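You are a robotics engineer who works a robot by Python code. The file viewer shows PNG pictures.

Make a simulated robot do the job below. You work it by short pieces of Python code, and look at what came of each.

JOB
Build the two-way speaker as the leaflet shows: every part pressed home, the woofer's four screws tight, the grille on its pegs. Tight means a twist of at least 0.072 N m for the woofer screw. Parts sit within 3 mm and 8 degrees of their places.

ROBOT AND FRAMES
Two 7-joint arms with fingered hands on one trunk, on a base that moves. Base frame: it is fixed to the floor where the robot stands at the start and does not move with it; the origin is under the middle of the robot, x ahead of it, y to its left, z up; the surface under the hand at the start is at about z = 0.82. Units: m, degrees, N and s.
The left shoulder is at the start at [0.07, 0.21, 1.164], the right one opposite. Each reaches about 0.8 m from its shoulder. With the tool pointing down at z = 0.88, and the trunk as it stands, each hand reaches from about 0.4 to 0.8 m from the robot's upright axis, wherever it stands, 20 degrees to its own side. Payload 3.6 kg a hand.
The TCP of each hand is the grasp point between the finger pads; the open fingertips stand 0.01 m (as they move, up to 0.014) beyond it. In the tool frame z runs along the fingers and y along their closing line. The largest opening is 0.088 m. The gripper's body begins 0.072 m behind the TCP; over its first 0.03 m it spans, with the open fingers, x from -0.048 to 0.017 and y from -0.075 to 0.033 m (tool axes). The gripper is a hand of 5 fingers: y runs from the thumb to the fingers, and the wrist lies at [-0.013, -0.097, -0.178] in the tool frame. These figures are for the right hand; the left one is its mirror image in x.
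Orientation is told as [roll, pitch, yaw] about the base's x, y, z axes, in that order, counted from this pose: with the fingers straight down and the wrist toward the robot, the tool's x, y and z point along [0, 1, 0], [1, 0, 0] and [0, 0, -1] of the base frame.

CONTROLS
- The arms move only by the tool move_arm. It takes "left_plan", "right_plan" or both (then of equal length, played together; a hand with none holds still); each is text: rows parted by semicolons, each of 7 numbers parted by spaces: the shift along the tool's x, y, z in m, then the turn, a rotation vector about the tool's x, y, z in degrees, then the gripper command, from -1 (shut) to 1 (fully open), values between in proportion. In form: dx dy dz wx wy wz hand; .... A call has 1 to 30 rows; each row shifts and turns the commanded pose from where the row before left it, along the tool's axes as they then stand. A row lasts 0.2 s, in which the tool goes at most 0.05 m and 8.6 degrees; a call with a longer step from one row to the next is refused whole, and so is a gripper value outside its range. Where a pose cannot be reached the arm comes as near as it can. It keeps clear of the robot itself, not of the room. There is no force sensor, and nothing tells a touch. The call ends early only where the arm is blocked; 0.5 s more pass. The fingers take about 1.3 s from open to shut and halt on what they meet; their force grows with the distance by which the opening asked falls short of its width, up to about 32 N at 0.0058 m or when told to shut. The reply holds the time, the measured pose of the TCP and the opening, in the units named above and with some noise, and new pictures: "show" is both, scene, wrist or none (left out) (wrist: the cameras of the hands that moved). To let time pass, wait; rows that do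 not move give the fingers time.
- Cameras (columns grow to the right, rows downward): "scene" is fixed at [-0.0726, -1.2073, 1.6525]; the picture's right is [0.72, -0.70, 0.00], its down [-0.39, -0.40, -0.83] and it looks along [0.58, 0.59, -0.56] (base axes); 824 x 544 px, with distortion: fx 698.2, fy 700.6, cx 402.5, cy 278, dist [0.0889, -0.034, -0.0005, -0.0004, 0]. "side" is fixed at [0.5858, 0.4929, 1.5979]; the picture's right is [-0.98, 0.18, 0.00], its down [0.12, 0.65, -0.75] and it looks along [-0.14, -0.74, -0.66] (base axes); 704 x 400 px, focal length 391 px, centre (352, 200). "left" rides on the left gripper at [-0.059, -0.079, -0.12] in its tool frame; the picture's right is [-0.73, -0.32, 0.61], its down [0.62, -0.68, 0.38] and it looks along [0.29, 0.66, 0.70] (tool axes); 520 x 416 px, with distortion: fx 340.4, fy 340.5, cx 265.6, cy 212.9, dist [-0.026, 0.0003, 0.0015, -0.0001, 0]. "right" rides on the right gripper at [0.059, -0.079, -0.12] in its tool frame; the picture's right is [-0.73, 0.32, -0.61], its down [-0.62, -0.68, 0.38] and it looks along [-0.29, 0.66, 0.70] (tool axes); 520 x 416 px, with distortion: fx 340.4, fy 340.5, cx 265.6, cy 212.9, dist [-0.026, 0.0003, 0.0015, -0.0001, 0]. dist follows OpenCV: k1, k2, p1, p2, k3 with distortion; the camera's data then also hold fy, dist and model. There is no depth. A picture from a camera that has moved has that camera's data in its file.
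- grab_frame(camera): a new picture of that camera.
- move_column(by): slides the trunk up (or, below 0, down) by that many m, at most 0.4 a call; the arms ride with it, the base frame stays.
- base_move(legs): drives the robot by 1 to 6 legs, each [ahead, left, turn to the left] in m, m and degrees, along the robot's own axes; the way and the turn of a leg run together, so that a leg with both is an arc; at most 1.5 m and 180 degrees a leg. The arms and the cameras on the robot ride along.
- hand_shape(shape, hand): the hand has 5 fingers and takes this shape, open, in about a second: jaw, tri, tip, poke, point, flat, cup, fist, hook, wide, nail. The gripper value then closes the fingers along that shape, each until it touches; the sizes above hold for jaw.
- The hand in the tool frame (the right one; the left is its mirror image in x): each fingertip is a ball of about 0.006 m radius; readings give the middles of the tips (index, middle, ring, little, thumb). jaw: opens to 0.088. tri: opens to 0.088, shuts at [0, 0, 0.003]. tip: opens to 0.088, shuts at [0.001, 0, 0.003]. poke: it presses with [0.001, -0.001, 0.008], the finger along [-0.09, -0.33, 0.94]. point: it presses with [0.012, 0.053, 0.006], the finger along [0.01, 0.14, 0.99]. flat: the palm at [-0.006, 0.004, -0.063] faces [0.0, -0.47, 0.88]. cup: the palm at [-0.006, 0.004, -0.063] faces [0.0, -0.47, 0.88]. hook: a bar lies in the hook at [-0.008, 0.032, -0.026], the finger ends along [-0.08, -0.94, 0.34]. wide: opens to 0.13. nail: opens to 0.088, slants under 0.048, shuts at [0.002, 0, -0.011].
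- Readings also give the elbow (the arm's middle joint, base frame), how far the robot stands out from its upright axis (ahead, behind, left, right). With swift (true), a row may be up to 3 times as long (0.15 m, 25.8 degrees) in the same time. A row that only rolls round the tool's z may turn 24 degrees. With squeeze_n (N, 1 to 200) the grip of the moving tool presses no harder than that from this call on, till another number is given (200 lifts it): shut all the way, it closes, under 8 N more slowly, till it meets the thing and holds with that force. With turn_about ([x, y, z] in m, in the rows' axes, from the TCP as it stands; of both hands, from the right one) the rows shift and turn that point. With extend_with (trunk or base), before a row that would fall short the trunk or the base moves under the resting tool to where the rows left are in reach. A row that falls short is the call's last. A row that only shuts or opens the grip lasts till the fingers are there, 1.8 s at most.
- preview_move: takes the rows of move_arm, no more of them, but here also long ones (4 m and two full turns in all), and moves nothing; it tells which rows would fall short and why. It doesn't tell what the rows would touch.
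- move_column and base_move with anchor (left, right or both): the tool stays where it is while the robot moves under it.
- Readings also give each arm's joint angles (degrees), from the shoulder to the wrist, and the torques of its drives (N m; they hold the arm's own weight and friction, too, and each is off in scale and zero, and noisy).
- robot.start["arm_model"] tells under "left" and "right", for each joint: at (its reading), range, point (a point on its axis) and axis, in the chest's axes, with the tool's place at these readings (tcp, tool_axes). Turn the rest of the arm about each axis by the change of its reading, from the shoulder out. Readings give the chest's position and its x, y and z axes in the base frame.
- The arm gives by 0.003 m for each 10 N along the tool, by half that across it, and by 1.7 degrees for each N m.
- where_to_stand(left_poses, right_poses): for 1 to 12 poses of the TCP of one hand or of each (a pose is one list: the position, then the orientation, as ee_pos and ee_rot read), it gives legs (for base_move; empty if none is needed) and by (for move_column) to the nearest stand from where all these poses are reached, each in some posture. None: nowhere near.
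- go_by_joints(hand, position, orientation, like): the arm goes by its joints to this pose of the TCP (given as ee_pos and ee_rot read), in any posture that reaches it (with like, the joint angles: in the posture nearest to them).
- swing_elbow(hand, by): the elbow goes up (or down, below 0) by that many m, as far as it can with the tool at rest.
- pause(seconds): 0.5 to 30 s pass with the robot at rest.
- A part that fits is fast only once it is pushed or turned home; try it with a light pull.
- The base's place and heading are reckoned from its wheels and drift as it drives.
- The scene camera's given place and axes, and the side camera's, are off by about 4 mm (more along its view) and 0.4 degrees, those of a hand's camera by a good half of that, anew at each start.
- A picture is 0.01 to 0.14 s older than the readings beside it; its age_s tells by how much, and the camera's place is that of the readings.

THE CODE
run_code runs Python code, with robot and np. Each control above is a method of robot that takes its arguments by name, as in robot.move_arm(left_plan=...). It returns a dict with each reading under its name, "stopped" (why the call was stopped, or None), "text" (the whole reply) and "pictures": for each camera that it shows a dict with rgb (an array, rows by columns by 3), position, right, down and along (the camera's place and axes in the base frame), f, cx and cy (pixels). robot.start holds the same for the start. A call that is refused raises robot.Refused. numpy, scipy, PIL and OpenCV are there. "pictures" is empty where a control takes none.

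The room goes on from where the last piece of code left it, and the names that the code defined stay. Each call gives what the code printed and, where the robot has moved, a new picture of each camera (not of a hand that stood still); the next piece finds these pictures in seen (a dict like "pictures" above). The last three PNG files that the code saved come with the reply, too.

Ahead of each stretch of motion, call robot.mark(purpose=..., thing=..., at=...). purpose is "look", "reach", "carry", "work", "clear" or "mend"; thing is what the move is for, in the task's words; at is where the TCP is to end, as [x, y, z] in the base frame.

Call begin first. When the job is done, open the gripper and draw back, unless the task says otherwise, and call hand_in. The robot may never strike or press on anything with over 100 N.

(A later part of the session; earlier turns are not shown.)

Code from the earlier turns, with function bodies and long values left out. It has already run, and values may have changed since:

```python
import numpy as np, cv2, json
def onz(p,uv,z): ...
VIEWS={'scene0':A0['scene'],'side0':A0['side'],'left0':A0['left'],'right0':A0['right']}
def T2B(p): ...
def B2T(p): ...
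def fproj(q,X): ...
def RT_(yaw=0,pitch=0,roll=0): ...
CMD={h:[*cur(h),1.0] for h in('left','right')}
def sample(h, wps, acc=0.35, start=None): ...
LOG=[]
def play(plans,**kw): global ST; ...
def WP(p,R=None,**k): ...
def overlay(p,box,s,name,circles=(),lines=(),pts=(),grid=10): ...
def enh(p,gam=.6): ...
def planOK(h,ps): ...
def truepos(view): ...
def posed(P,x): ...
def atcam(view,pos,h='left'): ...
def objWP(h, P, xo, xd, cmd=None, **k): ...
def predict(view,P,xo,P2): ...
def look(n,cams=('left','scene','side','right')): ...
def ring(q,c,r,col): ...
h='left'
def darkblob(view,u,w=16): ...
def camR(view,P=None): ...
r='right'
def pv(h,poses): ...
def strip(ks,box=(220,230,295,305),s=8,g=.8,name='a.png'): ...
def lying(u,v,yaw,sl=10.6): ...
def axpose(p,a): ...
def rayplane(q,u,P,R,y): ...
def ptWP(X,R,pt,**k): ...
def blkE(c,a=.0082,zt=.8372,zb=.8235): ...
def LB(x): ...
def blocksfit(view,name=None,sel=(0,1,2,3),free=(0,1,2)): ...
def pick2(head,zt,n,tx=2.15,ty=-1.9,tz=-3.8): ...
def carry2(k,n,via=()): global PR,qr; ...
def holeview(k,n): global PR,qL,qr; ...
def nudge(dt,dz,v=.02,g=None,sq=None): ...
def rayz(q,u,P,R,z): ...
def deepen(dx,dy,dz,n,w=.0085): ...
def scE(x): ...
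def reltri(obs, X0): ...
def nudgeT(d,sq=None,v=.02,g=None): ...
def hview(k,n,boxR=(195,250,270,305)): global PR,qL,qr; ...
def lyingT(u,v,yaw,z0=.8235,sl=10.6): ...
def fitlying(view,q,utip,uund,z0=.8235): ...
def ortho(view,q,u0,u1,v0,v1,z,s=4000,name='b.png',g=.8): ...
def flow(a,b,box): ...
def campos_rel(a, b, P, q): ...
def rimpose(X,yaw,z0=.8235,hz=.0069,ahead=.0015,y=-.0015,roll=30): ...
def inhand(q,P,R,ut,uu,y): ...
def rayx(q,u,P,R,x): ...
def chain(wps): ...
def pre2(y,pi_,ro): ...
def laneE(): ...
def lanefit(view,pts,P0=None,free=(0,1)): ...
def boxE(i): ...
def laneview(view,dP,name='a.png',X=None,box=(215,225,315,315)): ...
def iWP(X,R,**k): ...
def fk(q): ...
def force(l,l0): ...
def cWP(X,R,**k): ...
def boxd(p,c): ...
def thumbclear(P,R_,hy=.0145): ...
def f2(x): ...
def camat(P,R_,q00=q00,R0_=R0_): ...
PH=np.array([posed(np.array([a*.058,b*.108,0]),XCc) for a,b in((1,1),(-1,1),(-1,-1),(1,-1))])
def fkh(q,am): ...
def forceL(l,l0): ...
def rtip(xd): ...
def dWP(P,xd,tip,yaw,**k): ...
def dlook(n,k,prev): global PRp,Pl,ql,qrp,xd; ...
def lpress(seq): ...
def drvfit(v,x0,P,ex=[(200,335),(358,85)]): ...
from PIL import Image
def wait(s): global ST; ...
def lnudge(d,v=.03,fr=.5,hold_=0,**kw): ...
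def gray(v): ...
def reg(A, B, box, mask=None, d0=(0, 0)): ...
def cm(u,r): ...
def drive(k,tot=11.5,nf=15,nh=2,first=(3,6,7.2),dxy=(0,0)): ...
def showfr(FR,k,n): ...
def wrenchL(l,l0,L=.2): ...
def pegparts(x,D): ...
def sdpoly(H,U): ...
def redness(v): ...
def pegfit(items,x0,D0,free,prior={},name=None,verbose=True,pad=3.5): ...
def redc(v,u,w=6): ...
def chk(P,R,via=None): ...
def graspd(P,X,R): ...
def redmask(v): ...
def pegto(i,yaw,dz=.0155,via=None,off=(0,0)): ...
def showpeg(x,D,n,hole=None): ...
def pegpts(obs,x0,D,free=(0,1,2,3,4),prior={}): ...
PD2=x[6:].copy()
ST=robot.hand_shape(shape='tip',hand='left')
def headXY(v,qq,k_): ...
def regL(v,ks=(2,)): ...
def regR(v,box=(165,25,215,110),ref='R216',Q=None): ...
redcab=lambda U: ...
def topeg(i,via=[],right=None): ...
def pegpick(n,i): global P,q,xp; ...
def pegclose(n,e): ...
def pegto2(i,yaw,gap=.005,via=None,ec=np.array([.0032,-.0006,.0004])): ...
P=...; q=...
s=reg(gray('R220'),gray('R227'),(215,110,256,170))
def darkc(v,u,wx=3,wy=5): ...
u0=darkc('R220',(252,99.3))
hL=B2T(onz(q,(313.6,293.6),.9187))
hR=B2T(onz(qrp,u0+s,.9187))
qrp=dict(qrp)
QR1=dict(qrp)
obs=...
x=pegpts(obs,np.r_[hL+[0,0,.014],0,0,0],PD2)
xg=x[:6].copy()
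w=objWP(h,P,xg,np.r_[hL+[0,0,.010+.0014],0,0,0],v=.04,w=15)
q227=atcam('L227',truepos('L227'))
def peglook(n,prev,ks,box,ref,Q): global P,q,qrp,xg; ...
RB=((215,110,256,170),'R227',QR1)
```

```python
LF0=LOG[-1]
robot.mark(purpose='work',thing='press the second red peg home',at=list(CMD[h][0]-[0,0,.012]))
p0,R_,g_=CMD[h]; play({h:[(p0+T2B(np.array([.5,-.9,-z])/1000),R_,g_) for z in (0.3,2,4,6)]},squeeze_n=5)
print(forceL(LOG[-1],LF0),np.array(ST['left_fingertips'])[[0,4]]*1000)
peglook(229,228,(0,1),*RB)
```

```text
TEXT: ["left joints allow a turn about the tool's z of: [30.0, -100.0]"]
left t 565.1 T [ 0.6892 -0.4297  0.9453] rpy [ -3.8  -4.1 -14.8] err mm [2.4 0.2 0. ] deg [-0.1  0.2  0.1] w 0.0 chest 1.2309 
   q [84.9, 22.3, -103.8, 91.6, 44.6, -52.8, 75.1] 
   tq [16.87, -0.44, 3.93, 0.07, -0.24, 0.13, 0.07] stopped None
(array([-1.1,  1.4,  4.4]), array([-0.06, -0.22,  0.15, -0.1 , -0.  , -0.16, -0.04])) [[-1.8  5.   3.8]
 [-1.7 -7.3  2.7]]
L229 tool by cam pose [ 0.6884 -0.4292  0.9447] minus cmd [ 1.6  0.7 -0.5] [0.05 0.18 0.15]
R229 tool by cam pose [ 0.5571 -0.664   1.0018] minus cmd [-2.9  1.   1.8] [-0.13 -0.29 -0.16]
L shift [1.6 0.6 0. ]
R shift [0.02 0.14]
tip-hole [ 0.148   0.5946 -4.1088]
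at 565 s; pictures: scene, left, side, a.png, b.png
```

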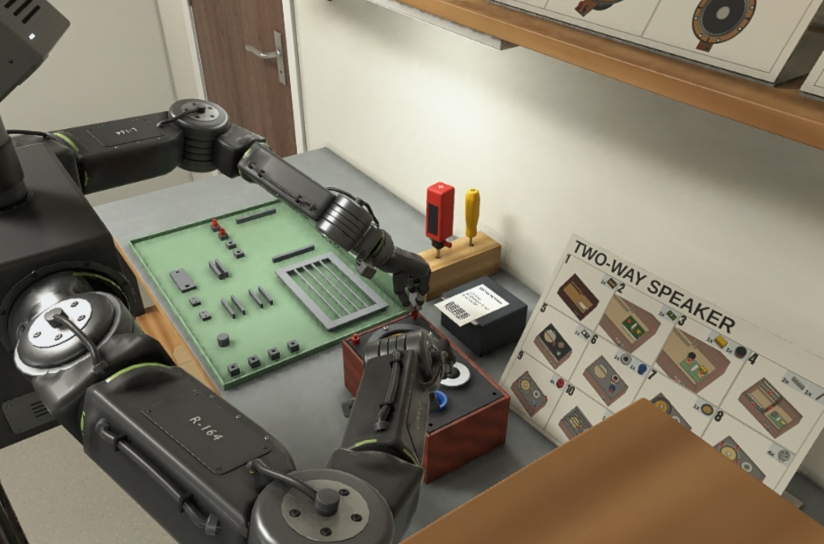

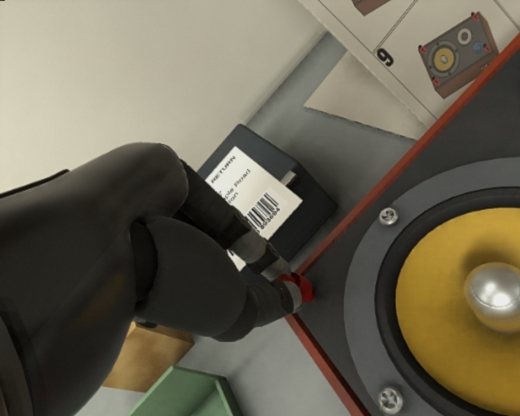

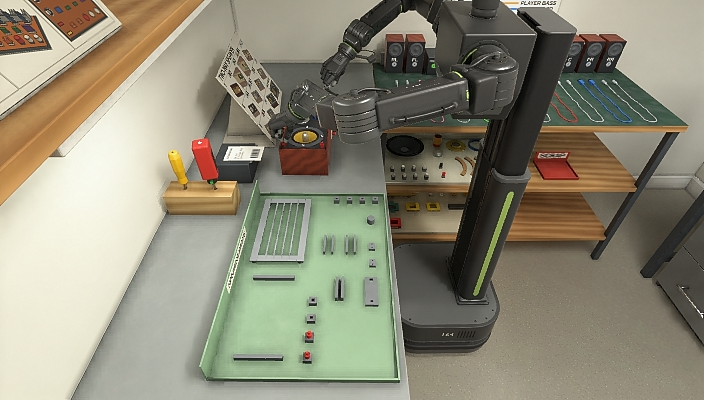

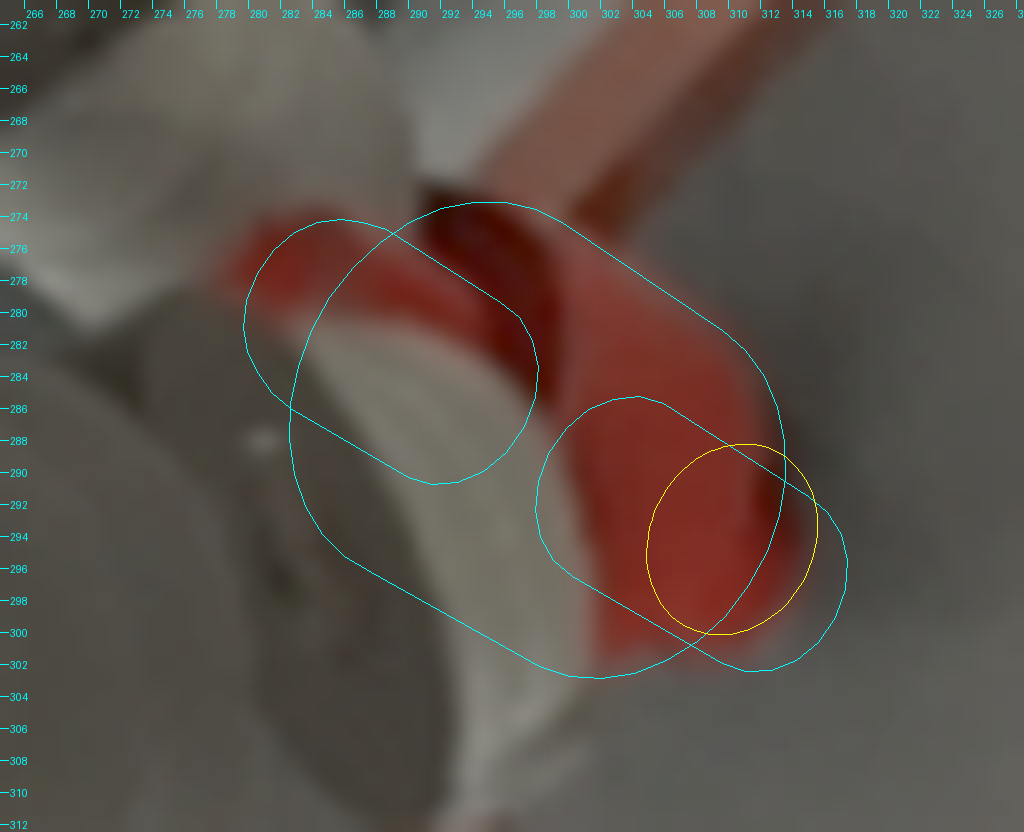

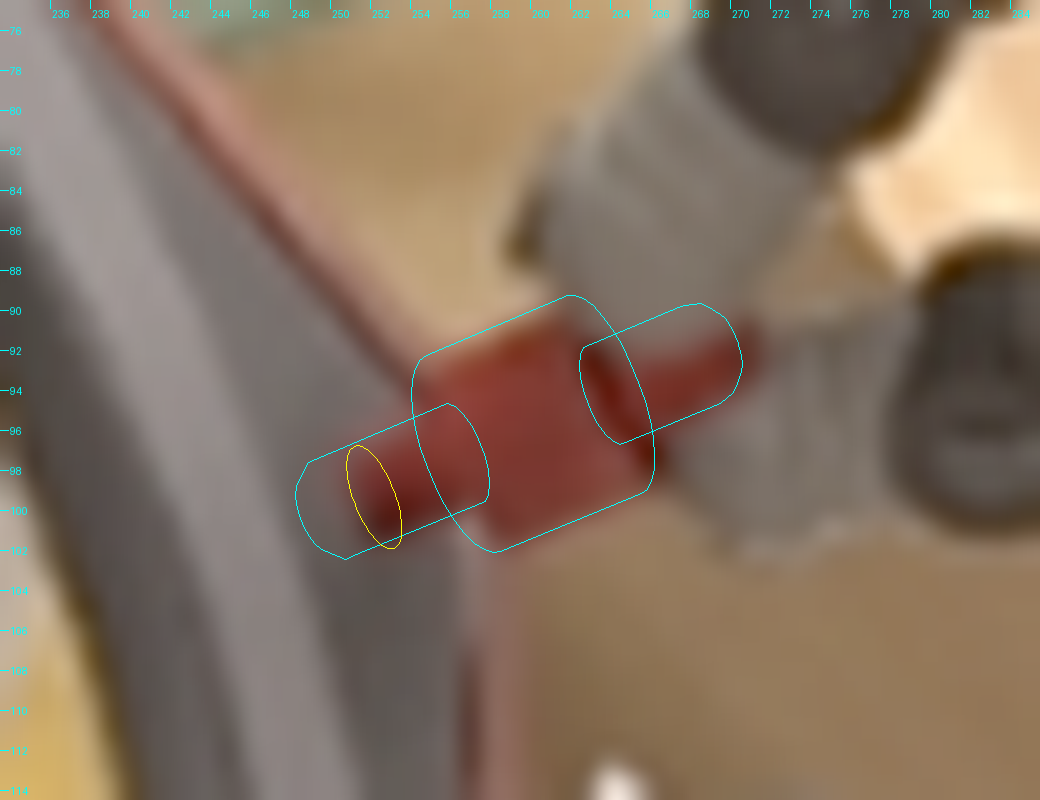

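```python
lpress([2,4.5,7,9.5,11.5,12.5]); print(forceL(LOG[-1],LF0),np.array(ST['left_fingertips'])[[0,4]]*1000)
peglook(230,229,(0,1),*RB); showpeg(np.r_[hL,0,0,0,PD2],PD2,230,(hL,hL))
```

```text
TEXT: ["left joints allow a turn about the tool's z of: [30.0, -100.0]"]
left t 566.5 T [ 0.6892 -0.428   0.9372] rpy [ -3.8  -4.3 -14.7] err mm [2.4 1.8 4.4] deg [-0.2  0.   0.2] w 0.0 chest 1.2291 
   q [83.7, 21.9, -103.9, 90.7, 43.4, -52.2, 75.4] 
   tq [12.68, -0.29, 1.74, 0.01, 0.14, -0.24, 0.03] stopped None
(array([-1.7,  1.9, 12. ]), array([-0.53, -0.09,  0.73,  0.01, -0.11, -0.25, -0.02])) [[-0.9  6.4  3.6]
 [ 0.1 -7.1  1.9]]
L230 tool by cam pose [ 0.6894 -0.4292  0.937 ] minus cmd [2.6 0.6 4.2] [-0.02  0.01  0.11]
R230 tool by cam pose [ 0.556  -0.663   1.0024] minus cmd [-4.   2.   2.4] [-0.23 -0.3  -0.14]
L shift [-0.4 -0.7  0. ]
R shift [0.15 0.4 ]
tip-hole [ -1.2774   0.0409 -12.0247]
at 566 s; pictures: scene, left, side, a.png, b.png
```

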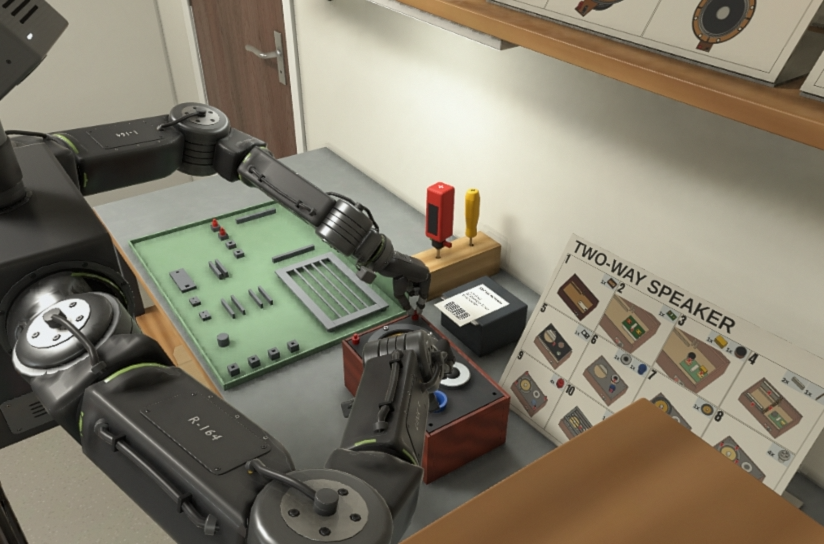

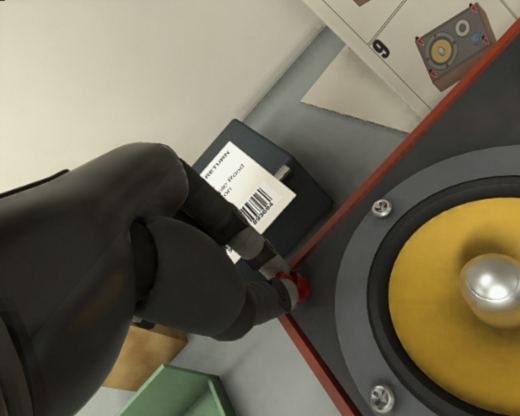

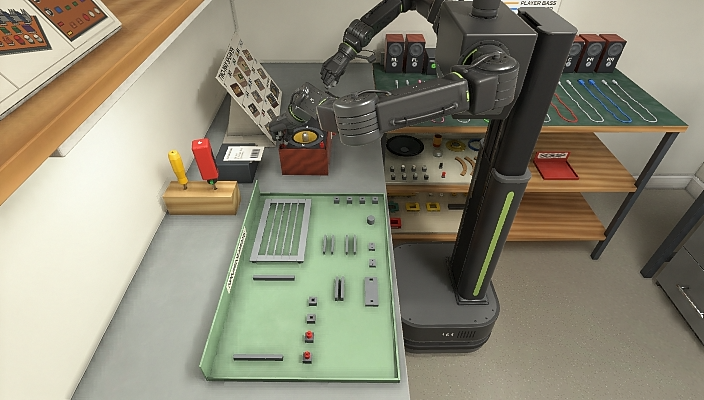

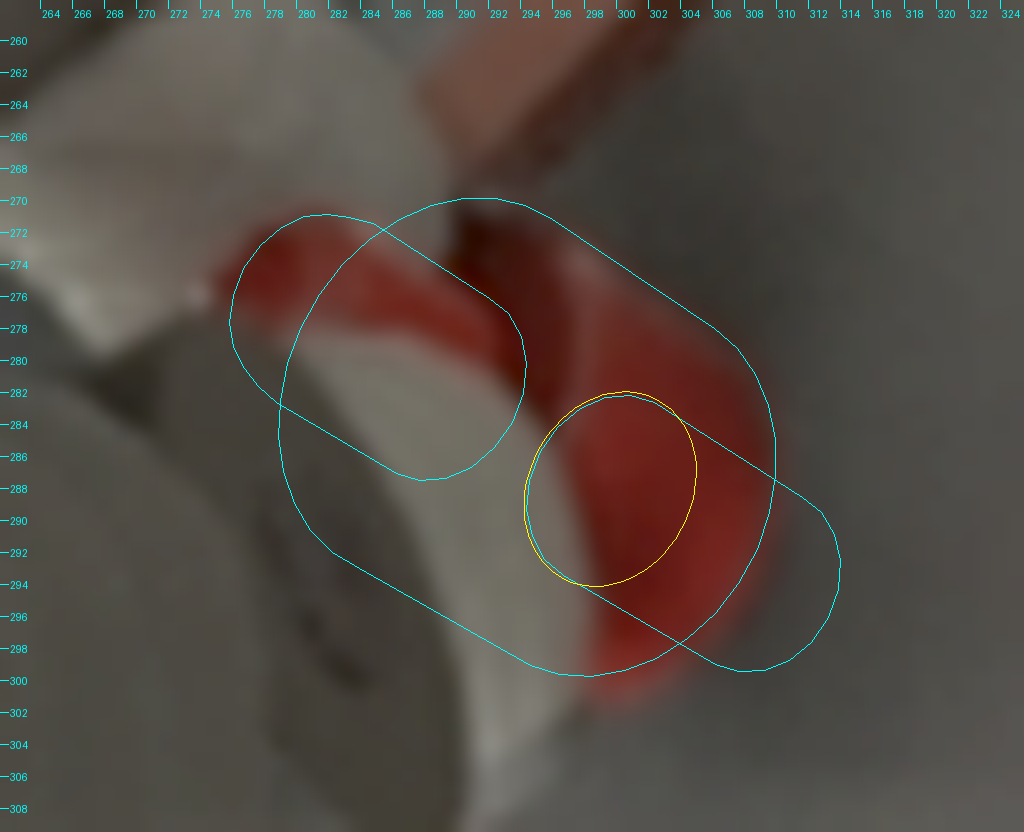

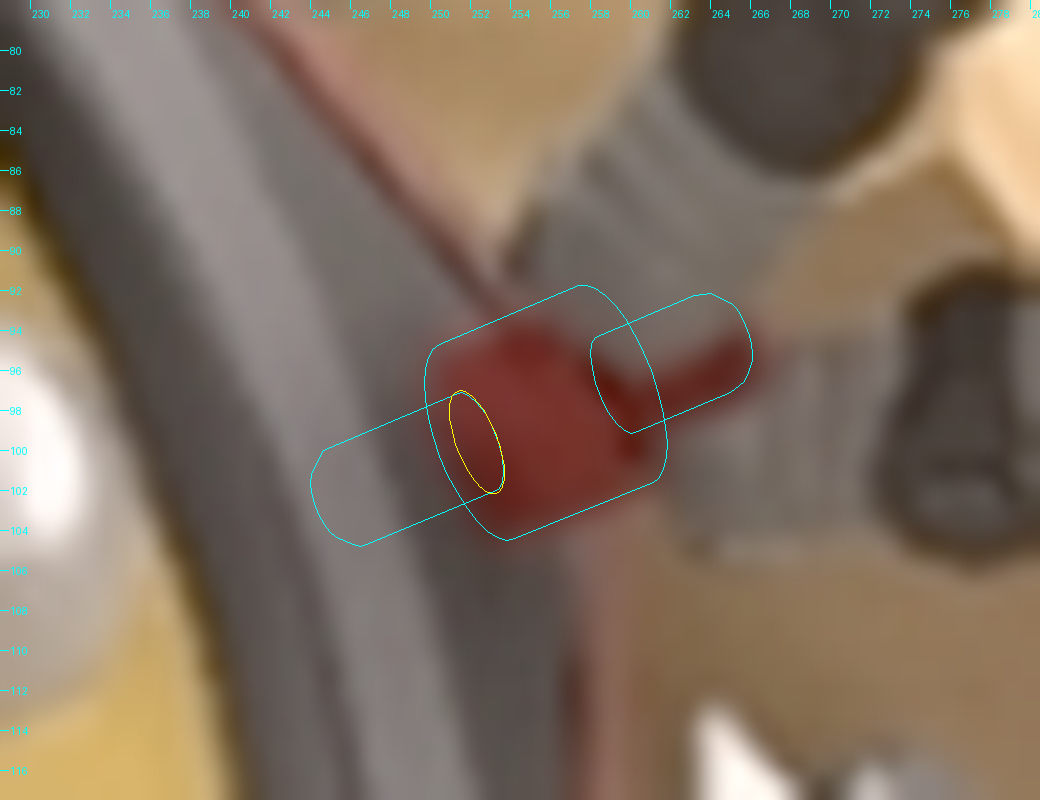

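```python
lpress([2,3.5,3.5,0,-4.5,-8]); print(forceL(LOG[-1],LF0),np.array(ST['left_fingertips'])[[0,4]]*1000)
peglook(231,230,(0,1),*RB); showpeg(np.r_[hL,0,0,0,PD2],PD2,231,(hL,hL))
```

```text
TEXT: ["left joints allow a turn about the tool's z of: [30.0, -100.0]"]
left t 568.2 T [ 0.6903 -0.4298  0.9389] rpy [ -3.7  -4.  -14.7] err mm [ 3.5  0.1 -1.9] deg [0.  0.3 0.2] w 0.0 chest 1.2292 
   q [83.8, 22.1, -103.5, 91.1, 43.8, -52.7, 75.0] 
   tq [20.92, 0.06, 5.66, 0.17, -0.68, 0.33, 0.17] stopped None
(array([ 0.1, -0.4, -3.2]), array([ 0.43, -0.25, -0.57, -0.01,  0.  , -0.02,  0.04])) [[-1.   4.9  3.8]
 [-0.1 -8.3  1.4]]
L231 tool by cam pose [ 0.6899 -0.4297  0.9386] minus cmd [ 3.1  0.2 -2.2] [0.08 0.15 0.14]
R231 tool by cam pose [ 0.5574 -0.6646  1.0024] minus cmd [-2.6  0.4  2.4] [-0.17 -0.3  -0.18]
L shift [0.7 0.1 0. ]
R shift [-0.36 -0.16]
tip-hole [  0.5121  -0.1915 -10.3711]
at 568 s; pictures: scene, side, a.png, b.png
```

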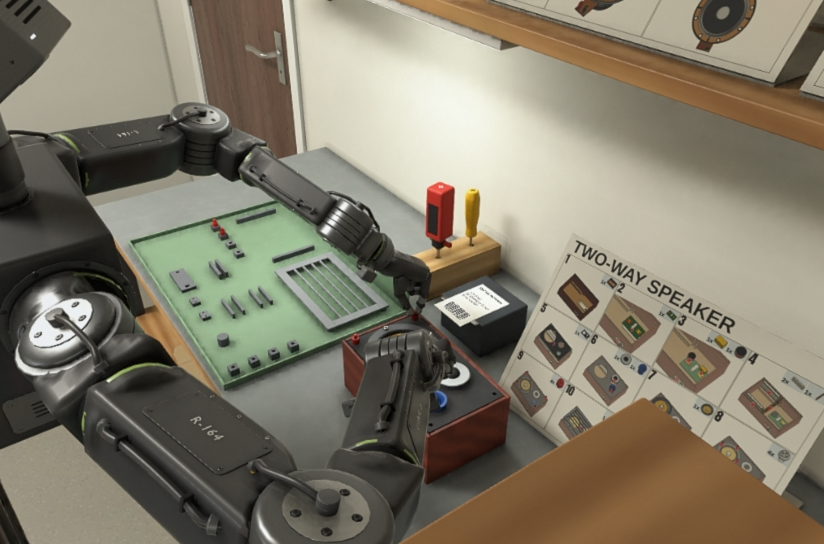

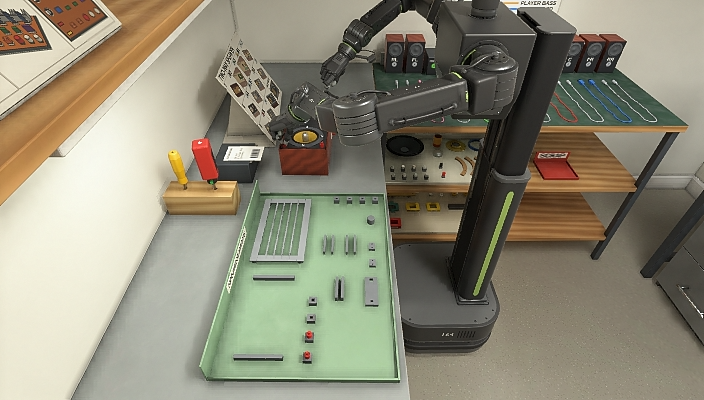

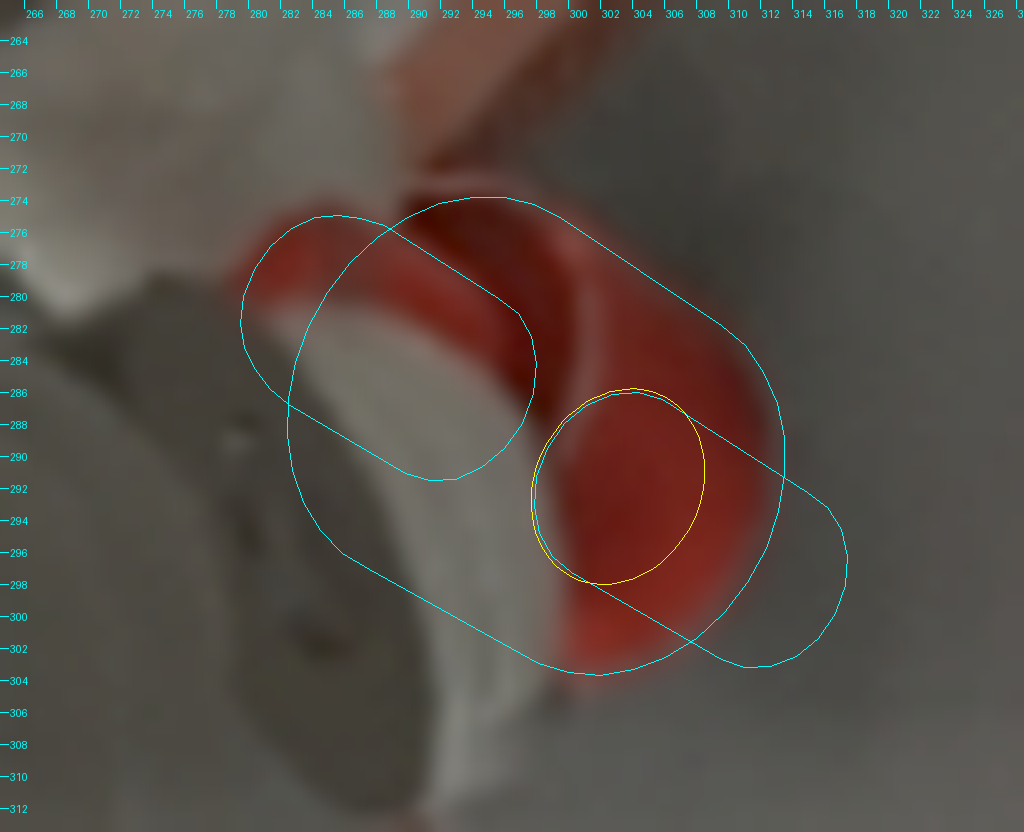

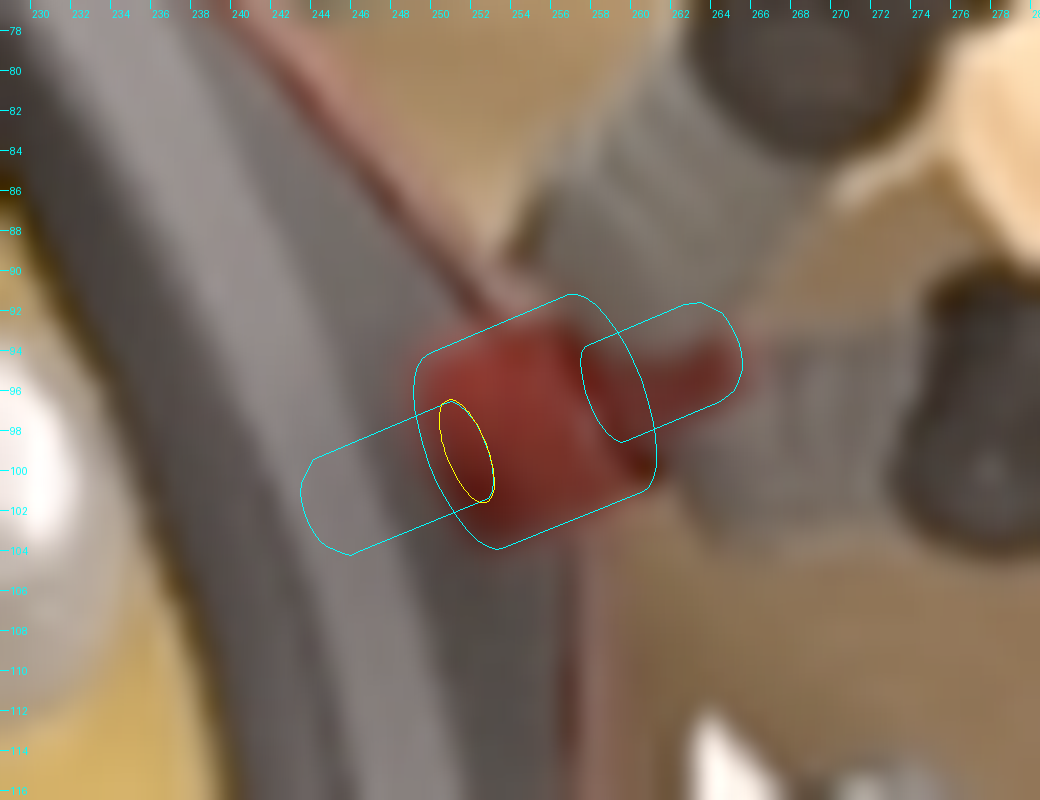

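```python
E=np.array([B2T(np.array(l['right_elbow'])) for l in LOG]); T=np.array([B2T(np.array(l['right_ee_pos'])) for l in LOG])
i=np.argsort(E[:,1])[:3]; print('elbow extremes',E[i],T[i]); print('now',E[-1],T[-1],B2T(qrp['position']))
for Pn,R in (((.565,-.80,1.0),RT_(62,-7,-22)),((.57,-.80,1.0),RT_(55,-7,-22)),((.55,-.80,1.0),RT_(45,0,-15))):
    qq=camat(np.array(Pn),R); print(B2T(qq['position']),[fproj(qq,T2B(PH[i]+[0,0,z]))[0].round(0) for i in (2,3) for z in (0,.03)],[fproj(qq,T2B(PH[i]))[0].round(0) for i in (0,1)],pv(r,[(T2B(Pn),R,CMD[r][2])]))
Image.fromarray(enh(VIEWS['R231'],.8)).resize((1040,832)).save('a.png')
```

```text
elbow extremes [[ 0.2464 -0.9395  1.2337]
 [ 0.2464 -0.9395  1.2337]
 [ 0.2464 -0.9395  1.2337]] [[ 0.5572 -0.6645  1.0011]
 [ 0.5571 -0.6646  1.0011]
 [ 0.5571 -0.6645  1.001 ]]
now [ 0.247  -0.9361  1.2345] [ 0.5565 -0.6643  1.0018] [ 0.4248 -0.7022  1.0811]
[ 0.4365 -0.8325  1.0793] [array([160.,  82.]), array([191.,  65.]), array([245., 156.]), array([271., 147.])] [array([248.,  12.]), array([186., -79.])] OK
[ 0.4385 -0.8166  1.0793] [array([134.,  61.]), array([166.,  42.]), array([231., 133.]), array([258., 123.])] [array([224., -29.]), array([ 148., -132.])] OK
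[ 0.4332 -0.7944  1.1009] [array([147.,  61.]), array([173.,  39.]), array([254., 107.]), array([279.,  94.])] [array([226., -77.]), array([ 126., -171.])] OK
at 568 s; pictures: scene, side, a.png
```

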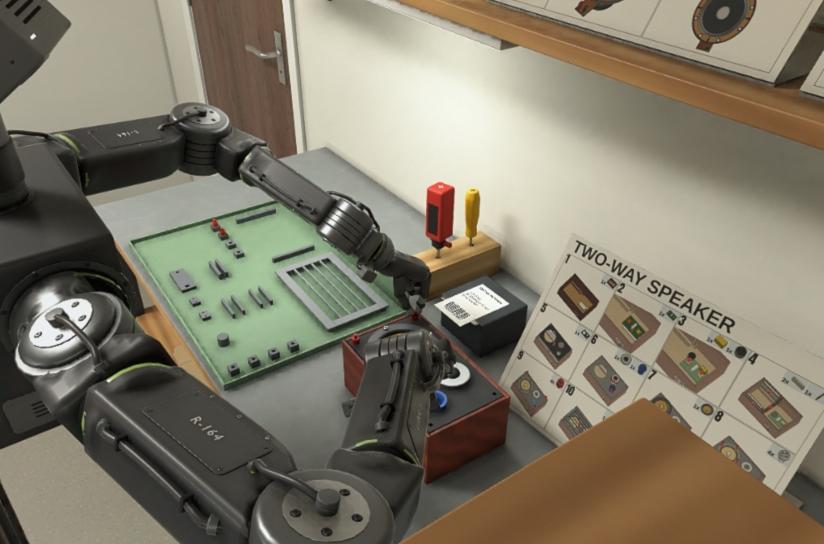

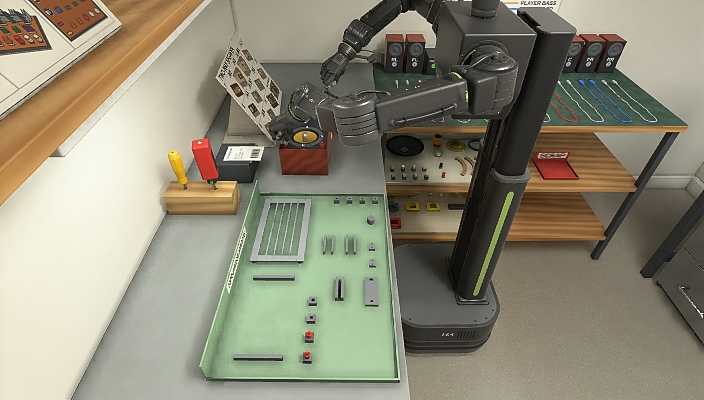

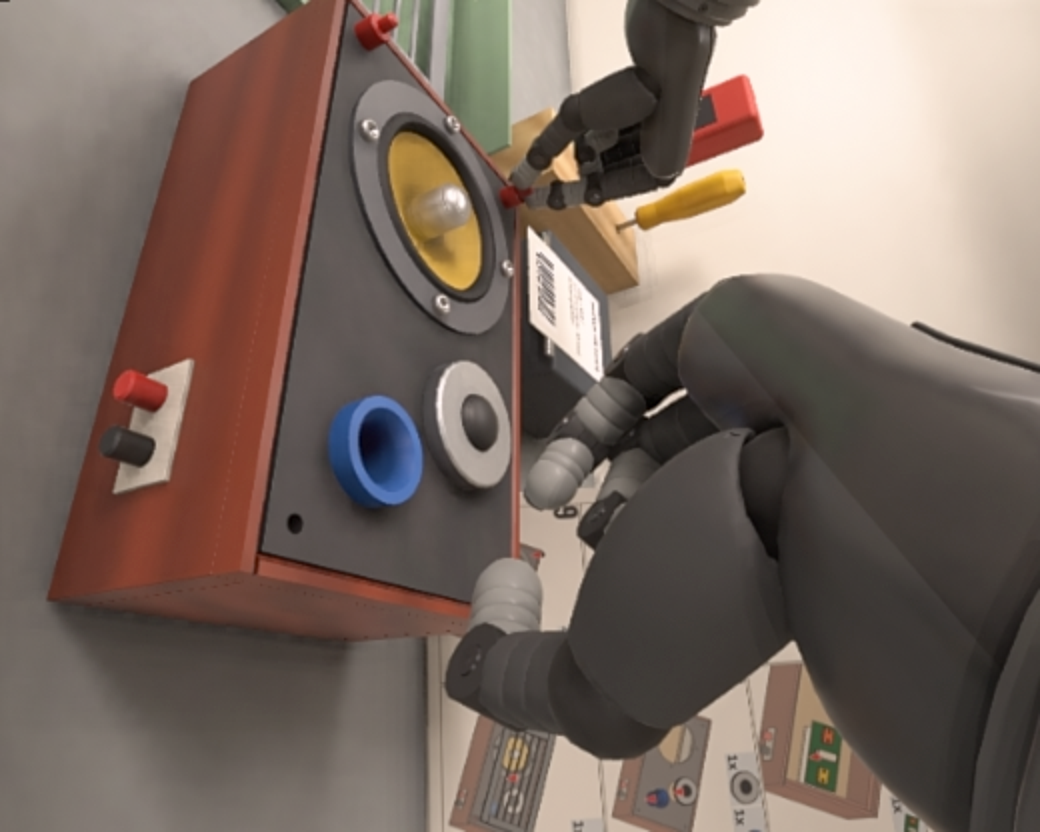

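```python
RV2=RT_(60,-7,-22); PV2=np.array([.595,-.805,.995])
qq=camat(PV2,RV2); print([fproj(qq,T2B(PH[i]+[0,0,z]))[0].round(0) for i in (2,3) for z in (0,.03)])
st,ps=topeg(2,[WP([.675,-.36,.965],b=.04,v=.24)])
pr=sample(r,[WP(PV2,RV2,v=.08)]); print(len(ps),len(pr))
if planOK(h,[st]+ps) and planOK(r,pr):
    robot.mark(purpose='clear',thing='second red peg',at=list(st[0]+[0,0,.028])); play({h:[st]})
    robot.mark(purpose='reach',thing='third red peg',at=list(ps[-1][0])); play({h:ps,r:pr}); e=pegpick(232,2); look(232,('right',)); print(B2T(np.array(ST['right_elbow'])))
```

```text
[array([126.,  40.]), array([159.,  19.]), array([229., 129.]), array([257., 119.])]
19 11
TEXT: ["left joints allow a turn about the tool's z of: [30.0, -100.0]"]
left t 569.8 T [ 0.6904 -0.4298  0.9392] rpy [ -3.7  -4.  -14.7] err mm [ 3.6 -0.  -1.6] deg [0.  0.3 0.2] w 0.0147 chest 1.2294 
   q [83.9, 22.1, -103.5, 91.1, 43.8, -52.7, 75.0] 
   tq [19.38, -0.34, 4.81, 0.28, -0.39, 0.23, 0.08] stopped None
TEXT: ["left joints allow a turn about the tool's z of: [0.0, 0.0]", "right joints allow a turn about the tool's z of: [10.0, -150.0]"]
left t 574.8 T [0.57   0.1604 0.8531] rpy [-0.3  0.2  4.9] err mm [ 2.6  0.4 -3.6] deg [-0.3  0.2 -0.1] w 0.0179 chest 1.2327 
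   q [73.0, 79.4, -110.9, 69.5, 119.5, -18.3, -24.0] 
   tq [10.71, 5.12, 3.74, -0.81, -0.02, 0.53, 0.14] stopped None
right t 574.8 T [ 0.594  -0.8047  0.9964] rpy [-22.2  -7.   60.1] err mm [-1.   0.3  1.4] deg [-0.1 -0.2  0.1] w 0.0171 chest 1.2327 
   q [105.8, 90.2, -120.2, 108.1, 110.3, -31.6, -63.1] 
   tq [6.01, -3.59, 6.32, 0.06, 0.25, 0.4, 0.02] stopped None
L232 tool by cam pose [0.5697 0.1583 0.8527] minus cmd [ 2.3 -1.7 -4. ] [-0.2   0.25 -0.15]
[[ -0.2  14.7   3.1]
 [ -0.3 -15.9   3.2]]
peg [0.5687 0.1589 0.8357] [0. 0. 0.] [5.7 9.3 2.8 8.2 2.9 0. ] rms 0.075 sd [0.27 0.24 0.47]
stud off pinch (tool mm) [ 0.881  -0.0263 -0.294 ]
R232 tool by cam pose [ 0.5946 -0.8047  0.9977] minus cmd [-0.4  0.3  2.7] [-0.16 -0.18 -0.19]
[ 0.2095 -0.9443  1.2265]
at 575 s; pictures: scene, right, left, side, a.png
```

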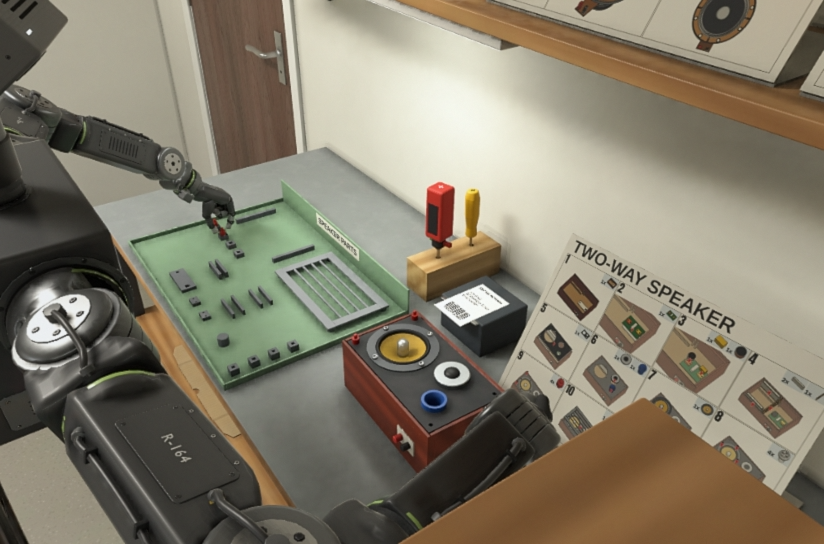

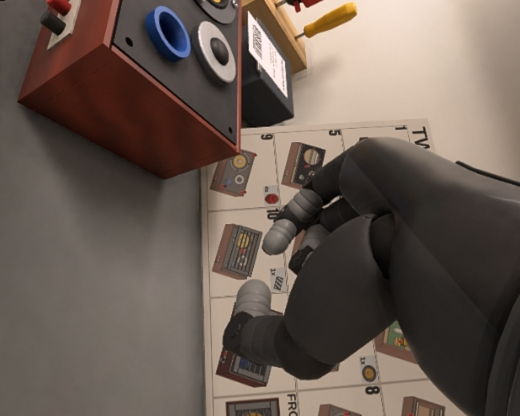

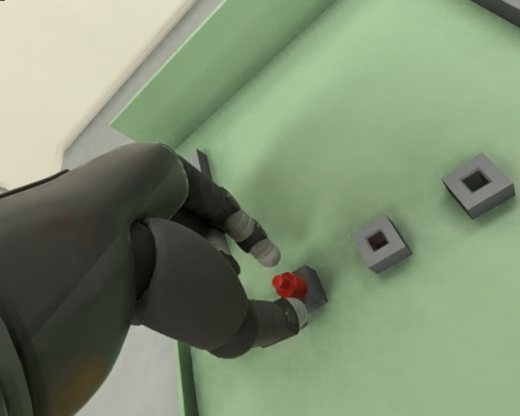

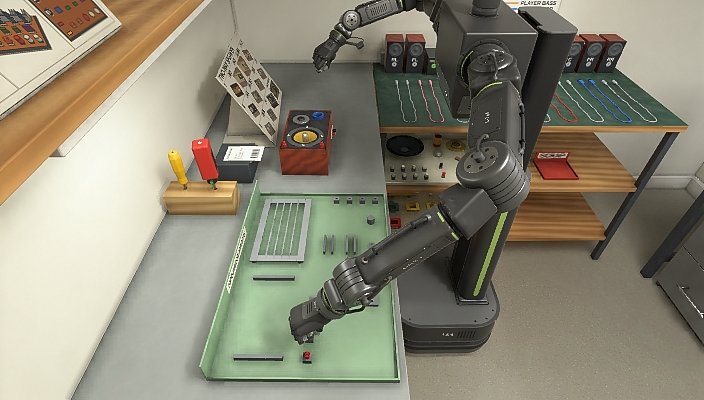

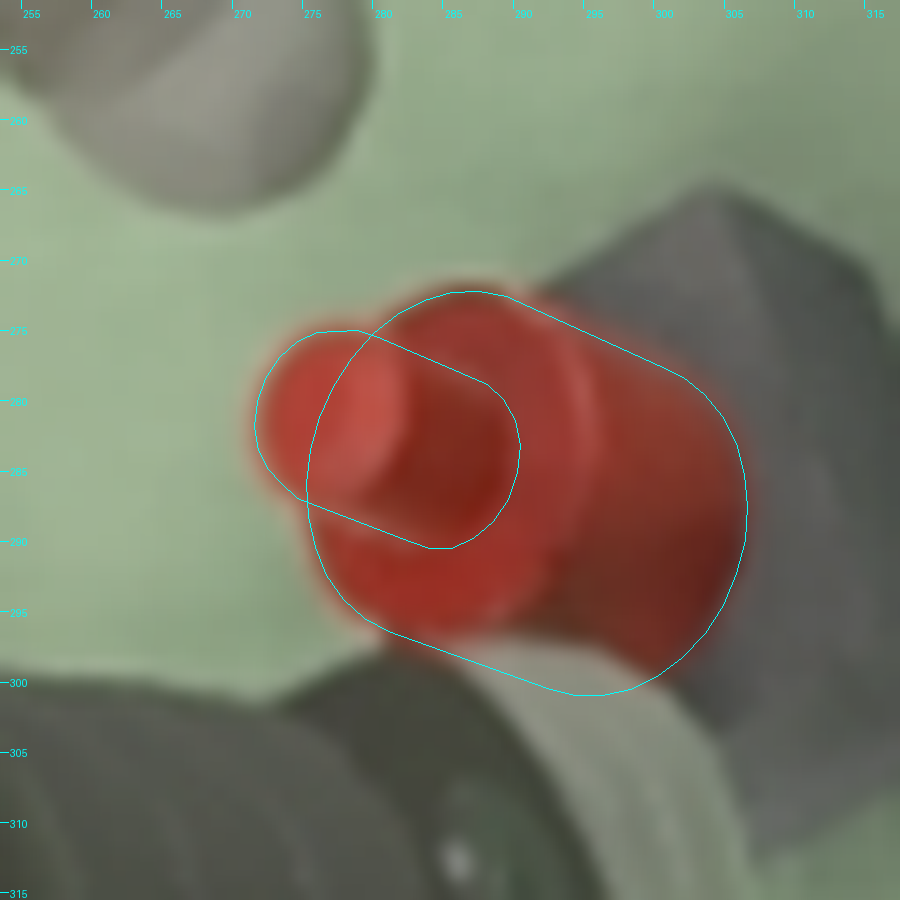

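```python
pegclose(233,e*0)
```

```text
TEXT: ["left joints allow a turn about the tool's z of: [0.0, 0.0]"]
left t 576.0 T [0.5703 0.1607 0.8531] rpy [-0.3  0.2  4.9] err mm [ 2.9  0.7 -3.6] deg [-0.3  0.2 -0.1] w 0.0031 chest 1.2327 
   q [73.1, 79.4, -110.9, 69.5, 119.5, -18.3, -24.0] 
   tq [10.74, 4.88, 3.52, -0.77, -0.02, 0.41, 0.15] stopped None
[[-0.7  7.3  2.3]
 [ 0.8 -7.   1.3]]
L233c tool by cam pose [0.5699 0.1587 0.8527] minus cmd [ 2.5 -1.4 -4. ] [-0.23  0.24 -0.12]
TEXT: ["left joints allow a turn about the tool's z of: [0.0, 0.0]"]
left t 577.3 T [0.5708 0.1588 0.8818] rpy [-0.3  0.1  4.9] err mm [ 3.4  0.7 -4.9] deg [-0.3  0.1 -0.1] w 0.0001 chest 1.2327 
   q [78.4, 82.8, -110.9, 73.9, 109.5, -22.3, -15.5] 
   tq [10.4, 2.27, 4.41, -1.03, 0.11, 0.46, 0.06] stopped None
[[-0.5  7.4  4.1]
 [ 0.4 -7.6  3.2]]
L233 tool by cam pose [0.5692 0.1562 0.8828] minus cmd [ 1.9 -1.8 -3.9] [-0.16  0.28 -0.02]
at 577 s; pictures: scene, left, side, a.png
```

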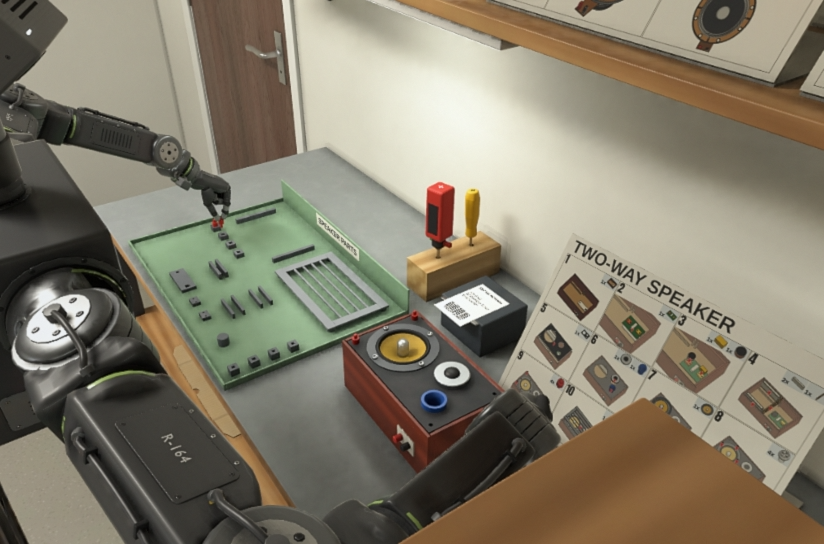

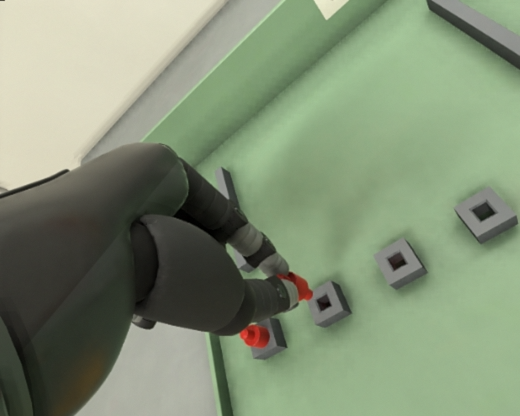

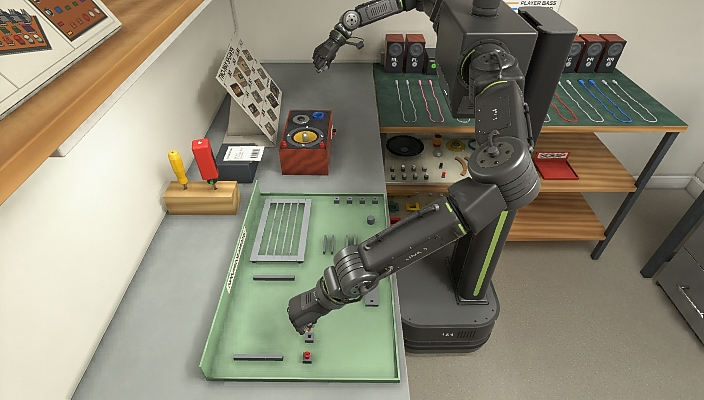

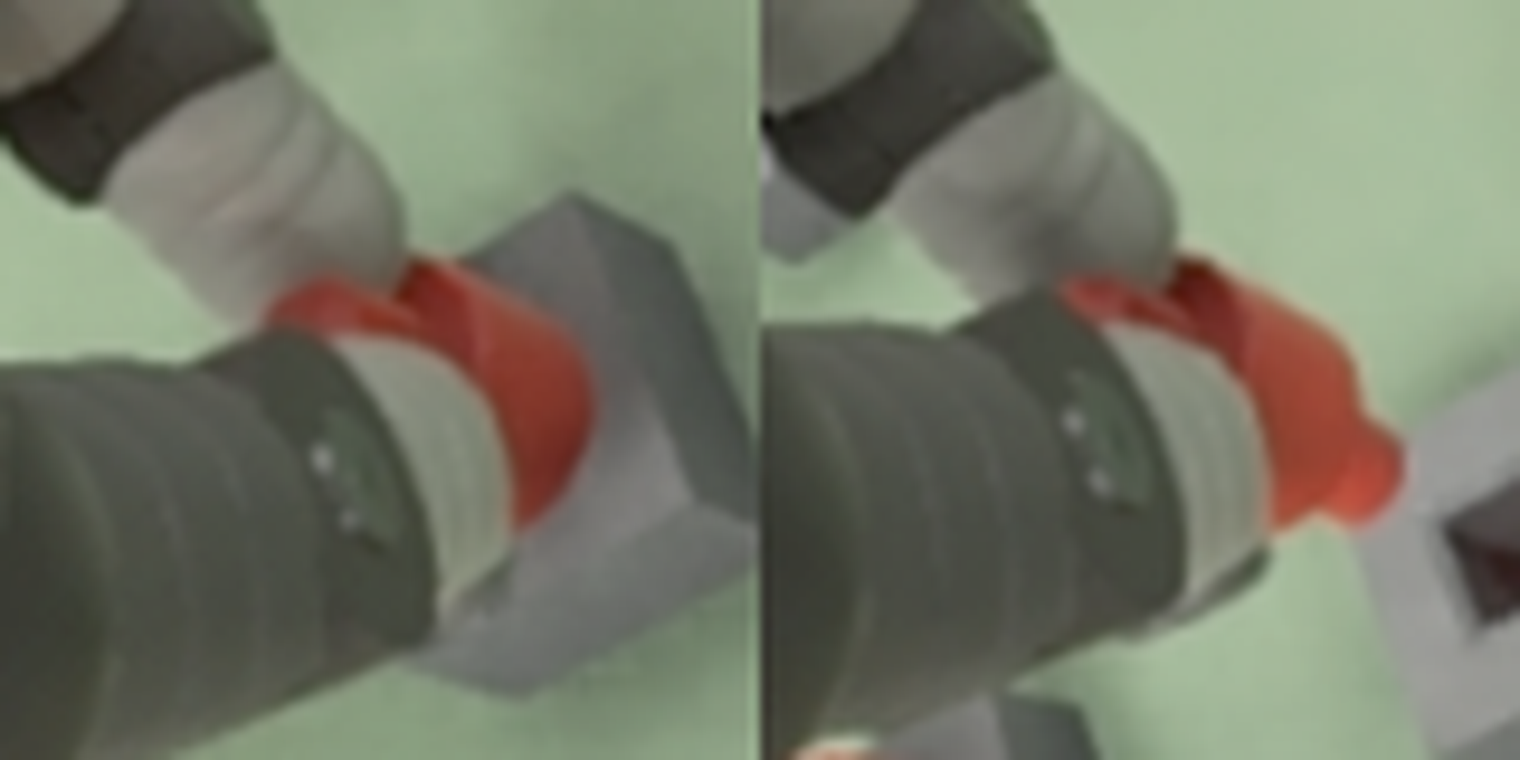

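```python
ps=pegto2(3,-40,gap=.011,via=[WP([.62,-.34,.985],RT_(-22,0,0),b=.08,v=.24)]); print(len(ps))
if planOK(h,ps):
    robot.mark(purpose='carry',thing='third red peg to its corner hole',at=list(ps[-1][0]))
    play({h:ps},squeeze_n=4); print(np.array(ST['left_fingertips'])[[0,4]]*1000); look(234,('left','right'))
    P=truepos('L234'); q=atcam('L234',P); _,qrp=camR('R234')
    u=fproj(qrp,T2B(PH[3]+[0,0,.016]))[0].astype(int); overlay(enh(VIEWS['R234'],.6),(u[0]-25,u[1]-18,u[0]+25,u[1]+18),20,'b.png',grid=2)
    overlay(enh(VIEWS['L234'],.6),(265,260,335,316),15,'a.png',lines=[ring(q,PH[3],.003,(0,255,255))],grid=2)
```

```text
21
TEXT: ["left joints allow a turn about the tool's z of: [20.0, -20.0]"]
left t 582.7 T [ 0.6846 -0.647   0.9565] rpy [ -0.2  -0.2 -40. ] err mm [ 2.7 -0.3 -0.5] deg [-0.3 -0.   0. ] w 0.0001 chest 1.2313 
   q [78.6, -17.2, -91.8, 44.1, 64.4, -49.1, 28.7] 
   tq [19.82, -1.83, 3.19, 0.62, -0.25, 0.46, 0.14] stopped None
[[-0.5  7.4  4.1]
 [ 0.4 -7.6  3.2]]
L234 tool by cam pose [ 0.6859 -0.6484  0.9571] minus cmd [ 4.  -1.7  0.1] [-0.09 -0.09 -0.  ]
R234 tool by cam pose [ 0.5941 -0.8056  0.9967] minus cmd [-0.9 -0.6  1.7] [-0.17 -0.03 -0.05]
at 583 s; pictures: scene, left, side, b.png, a.png
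```

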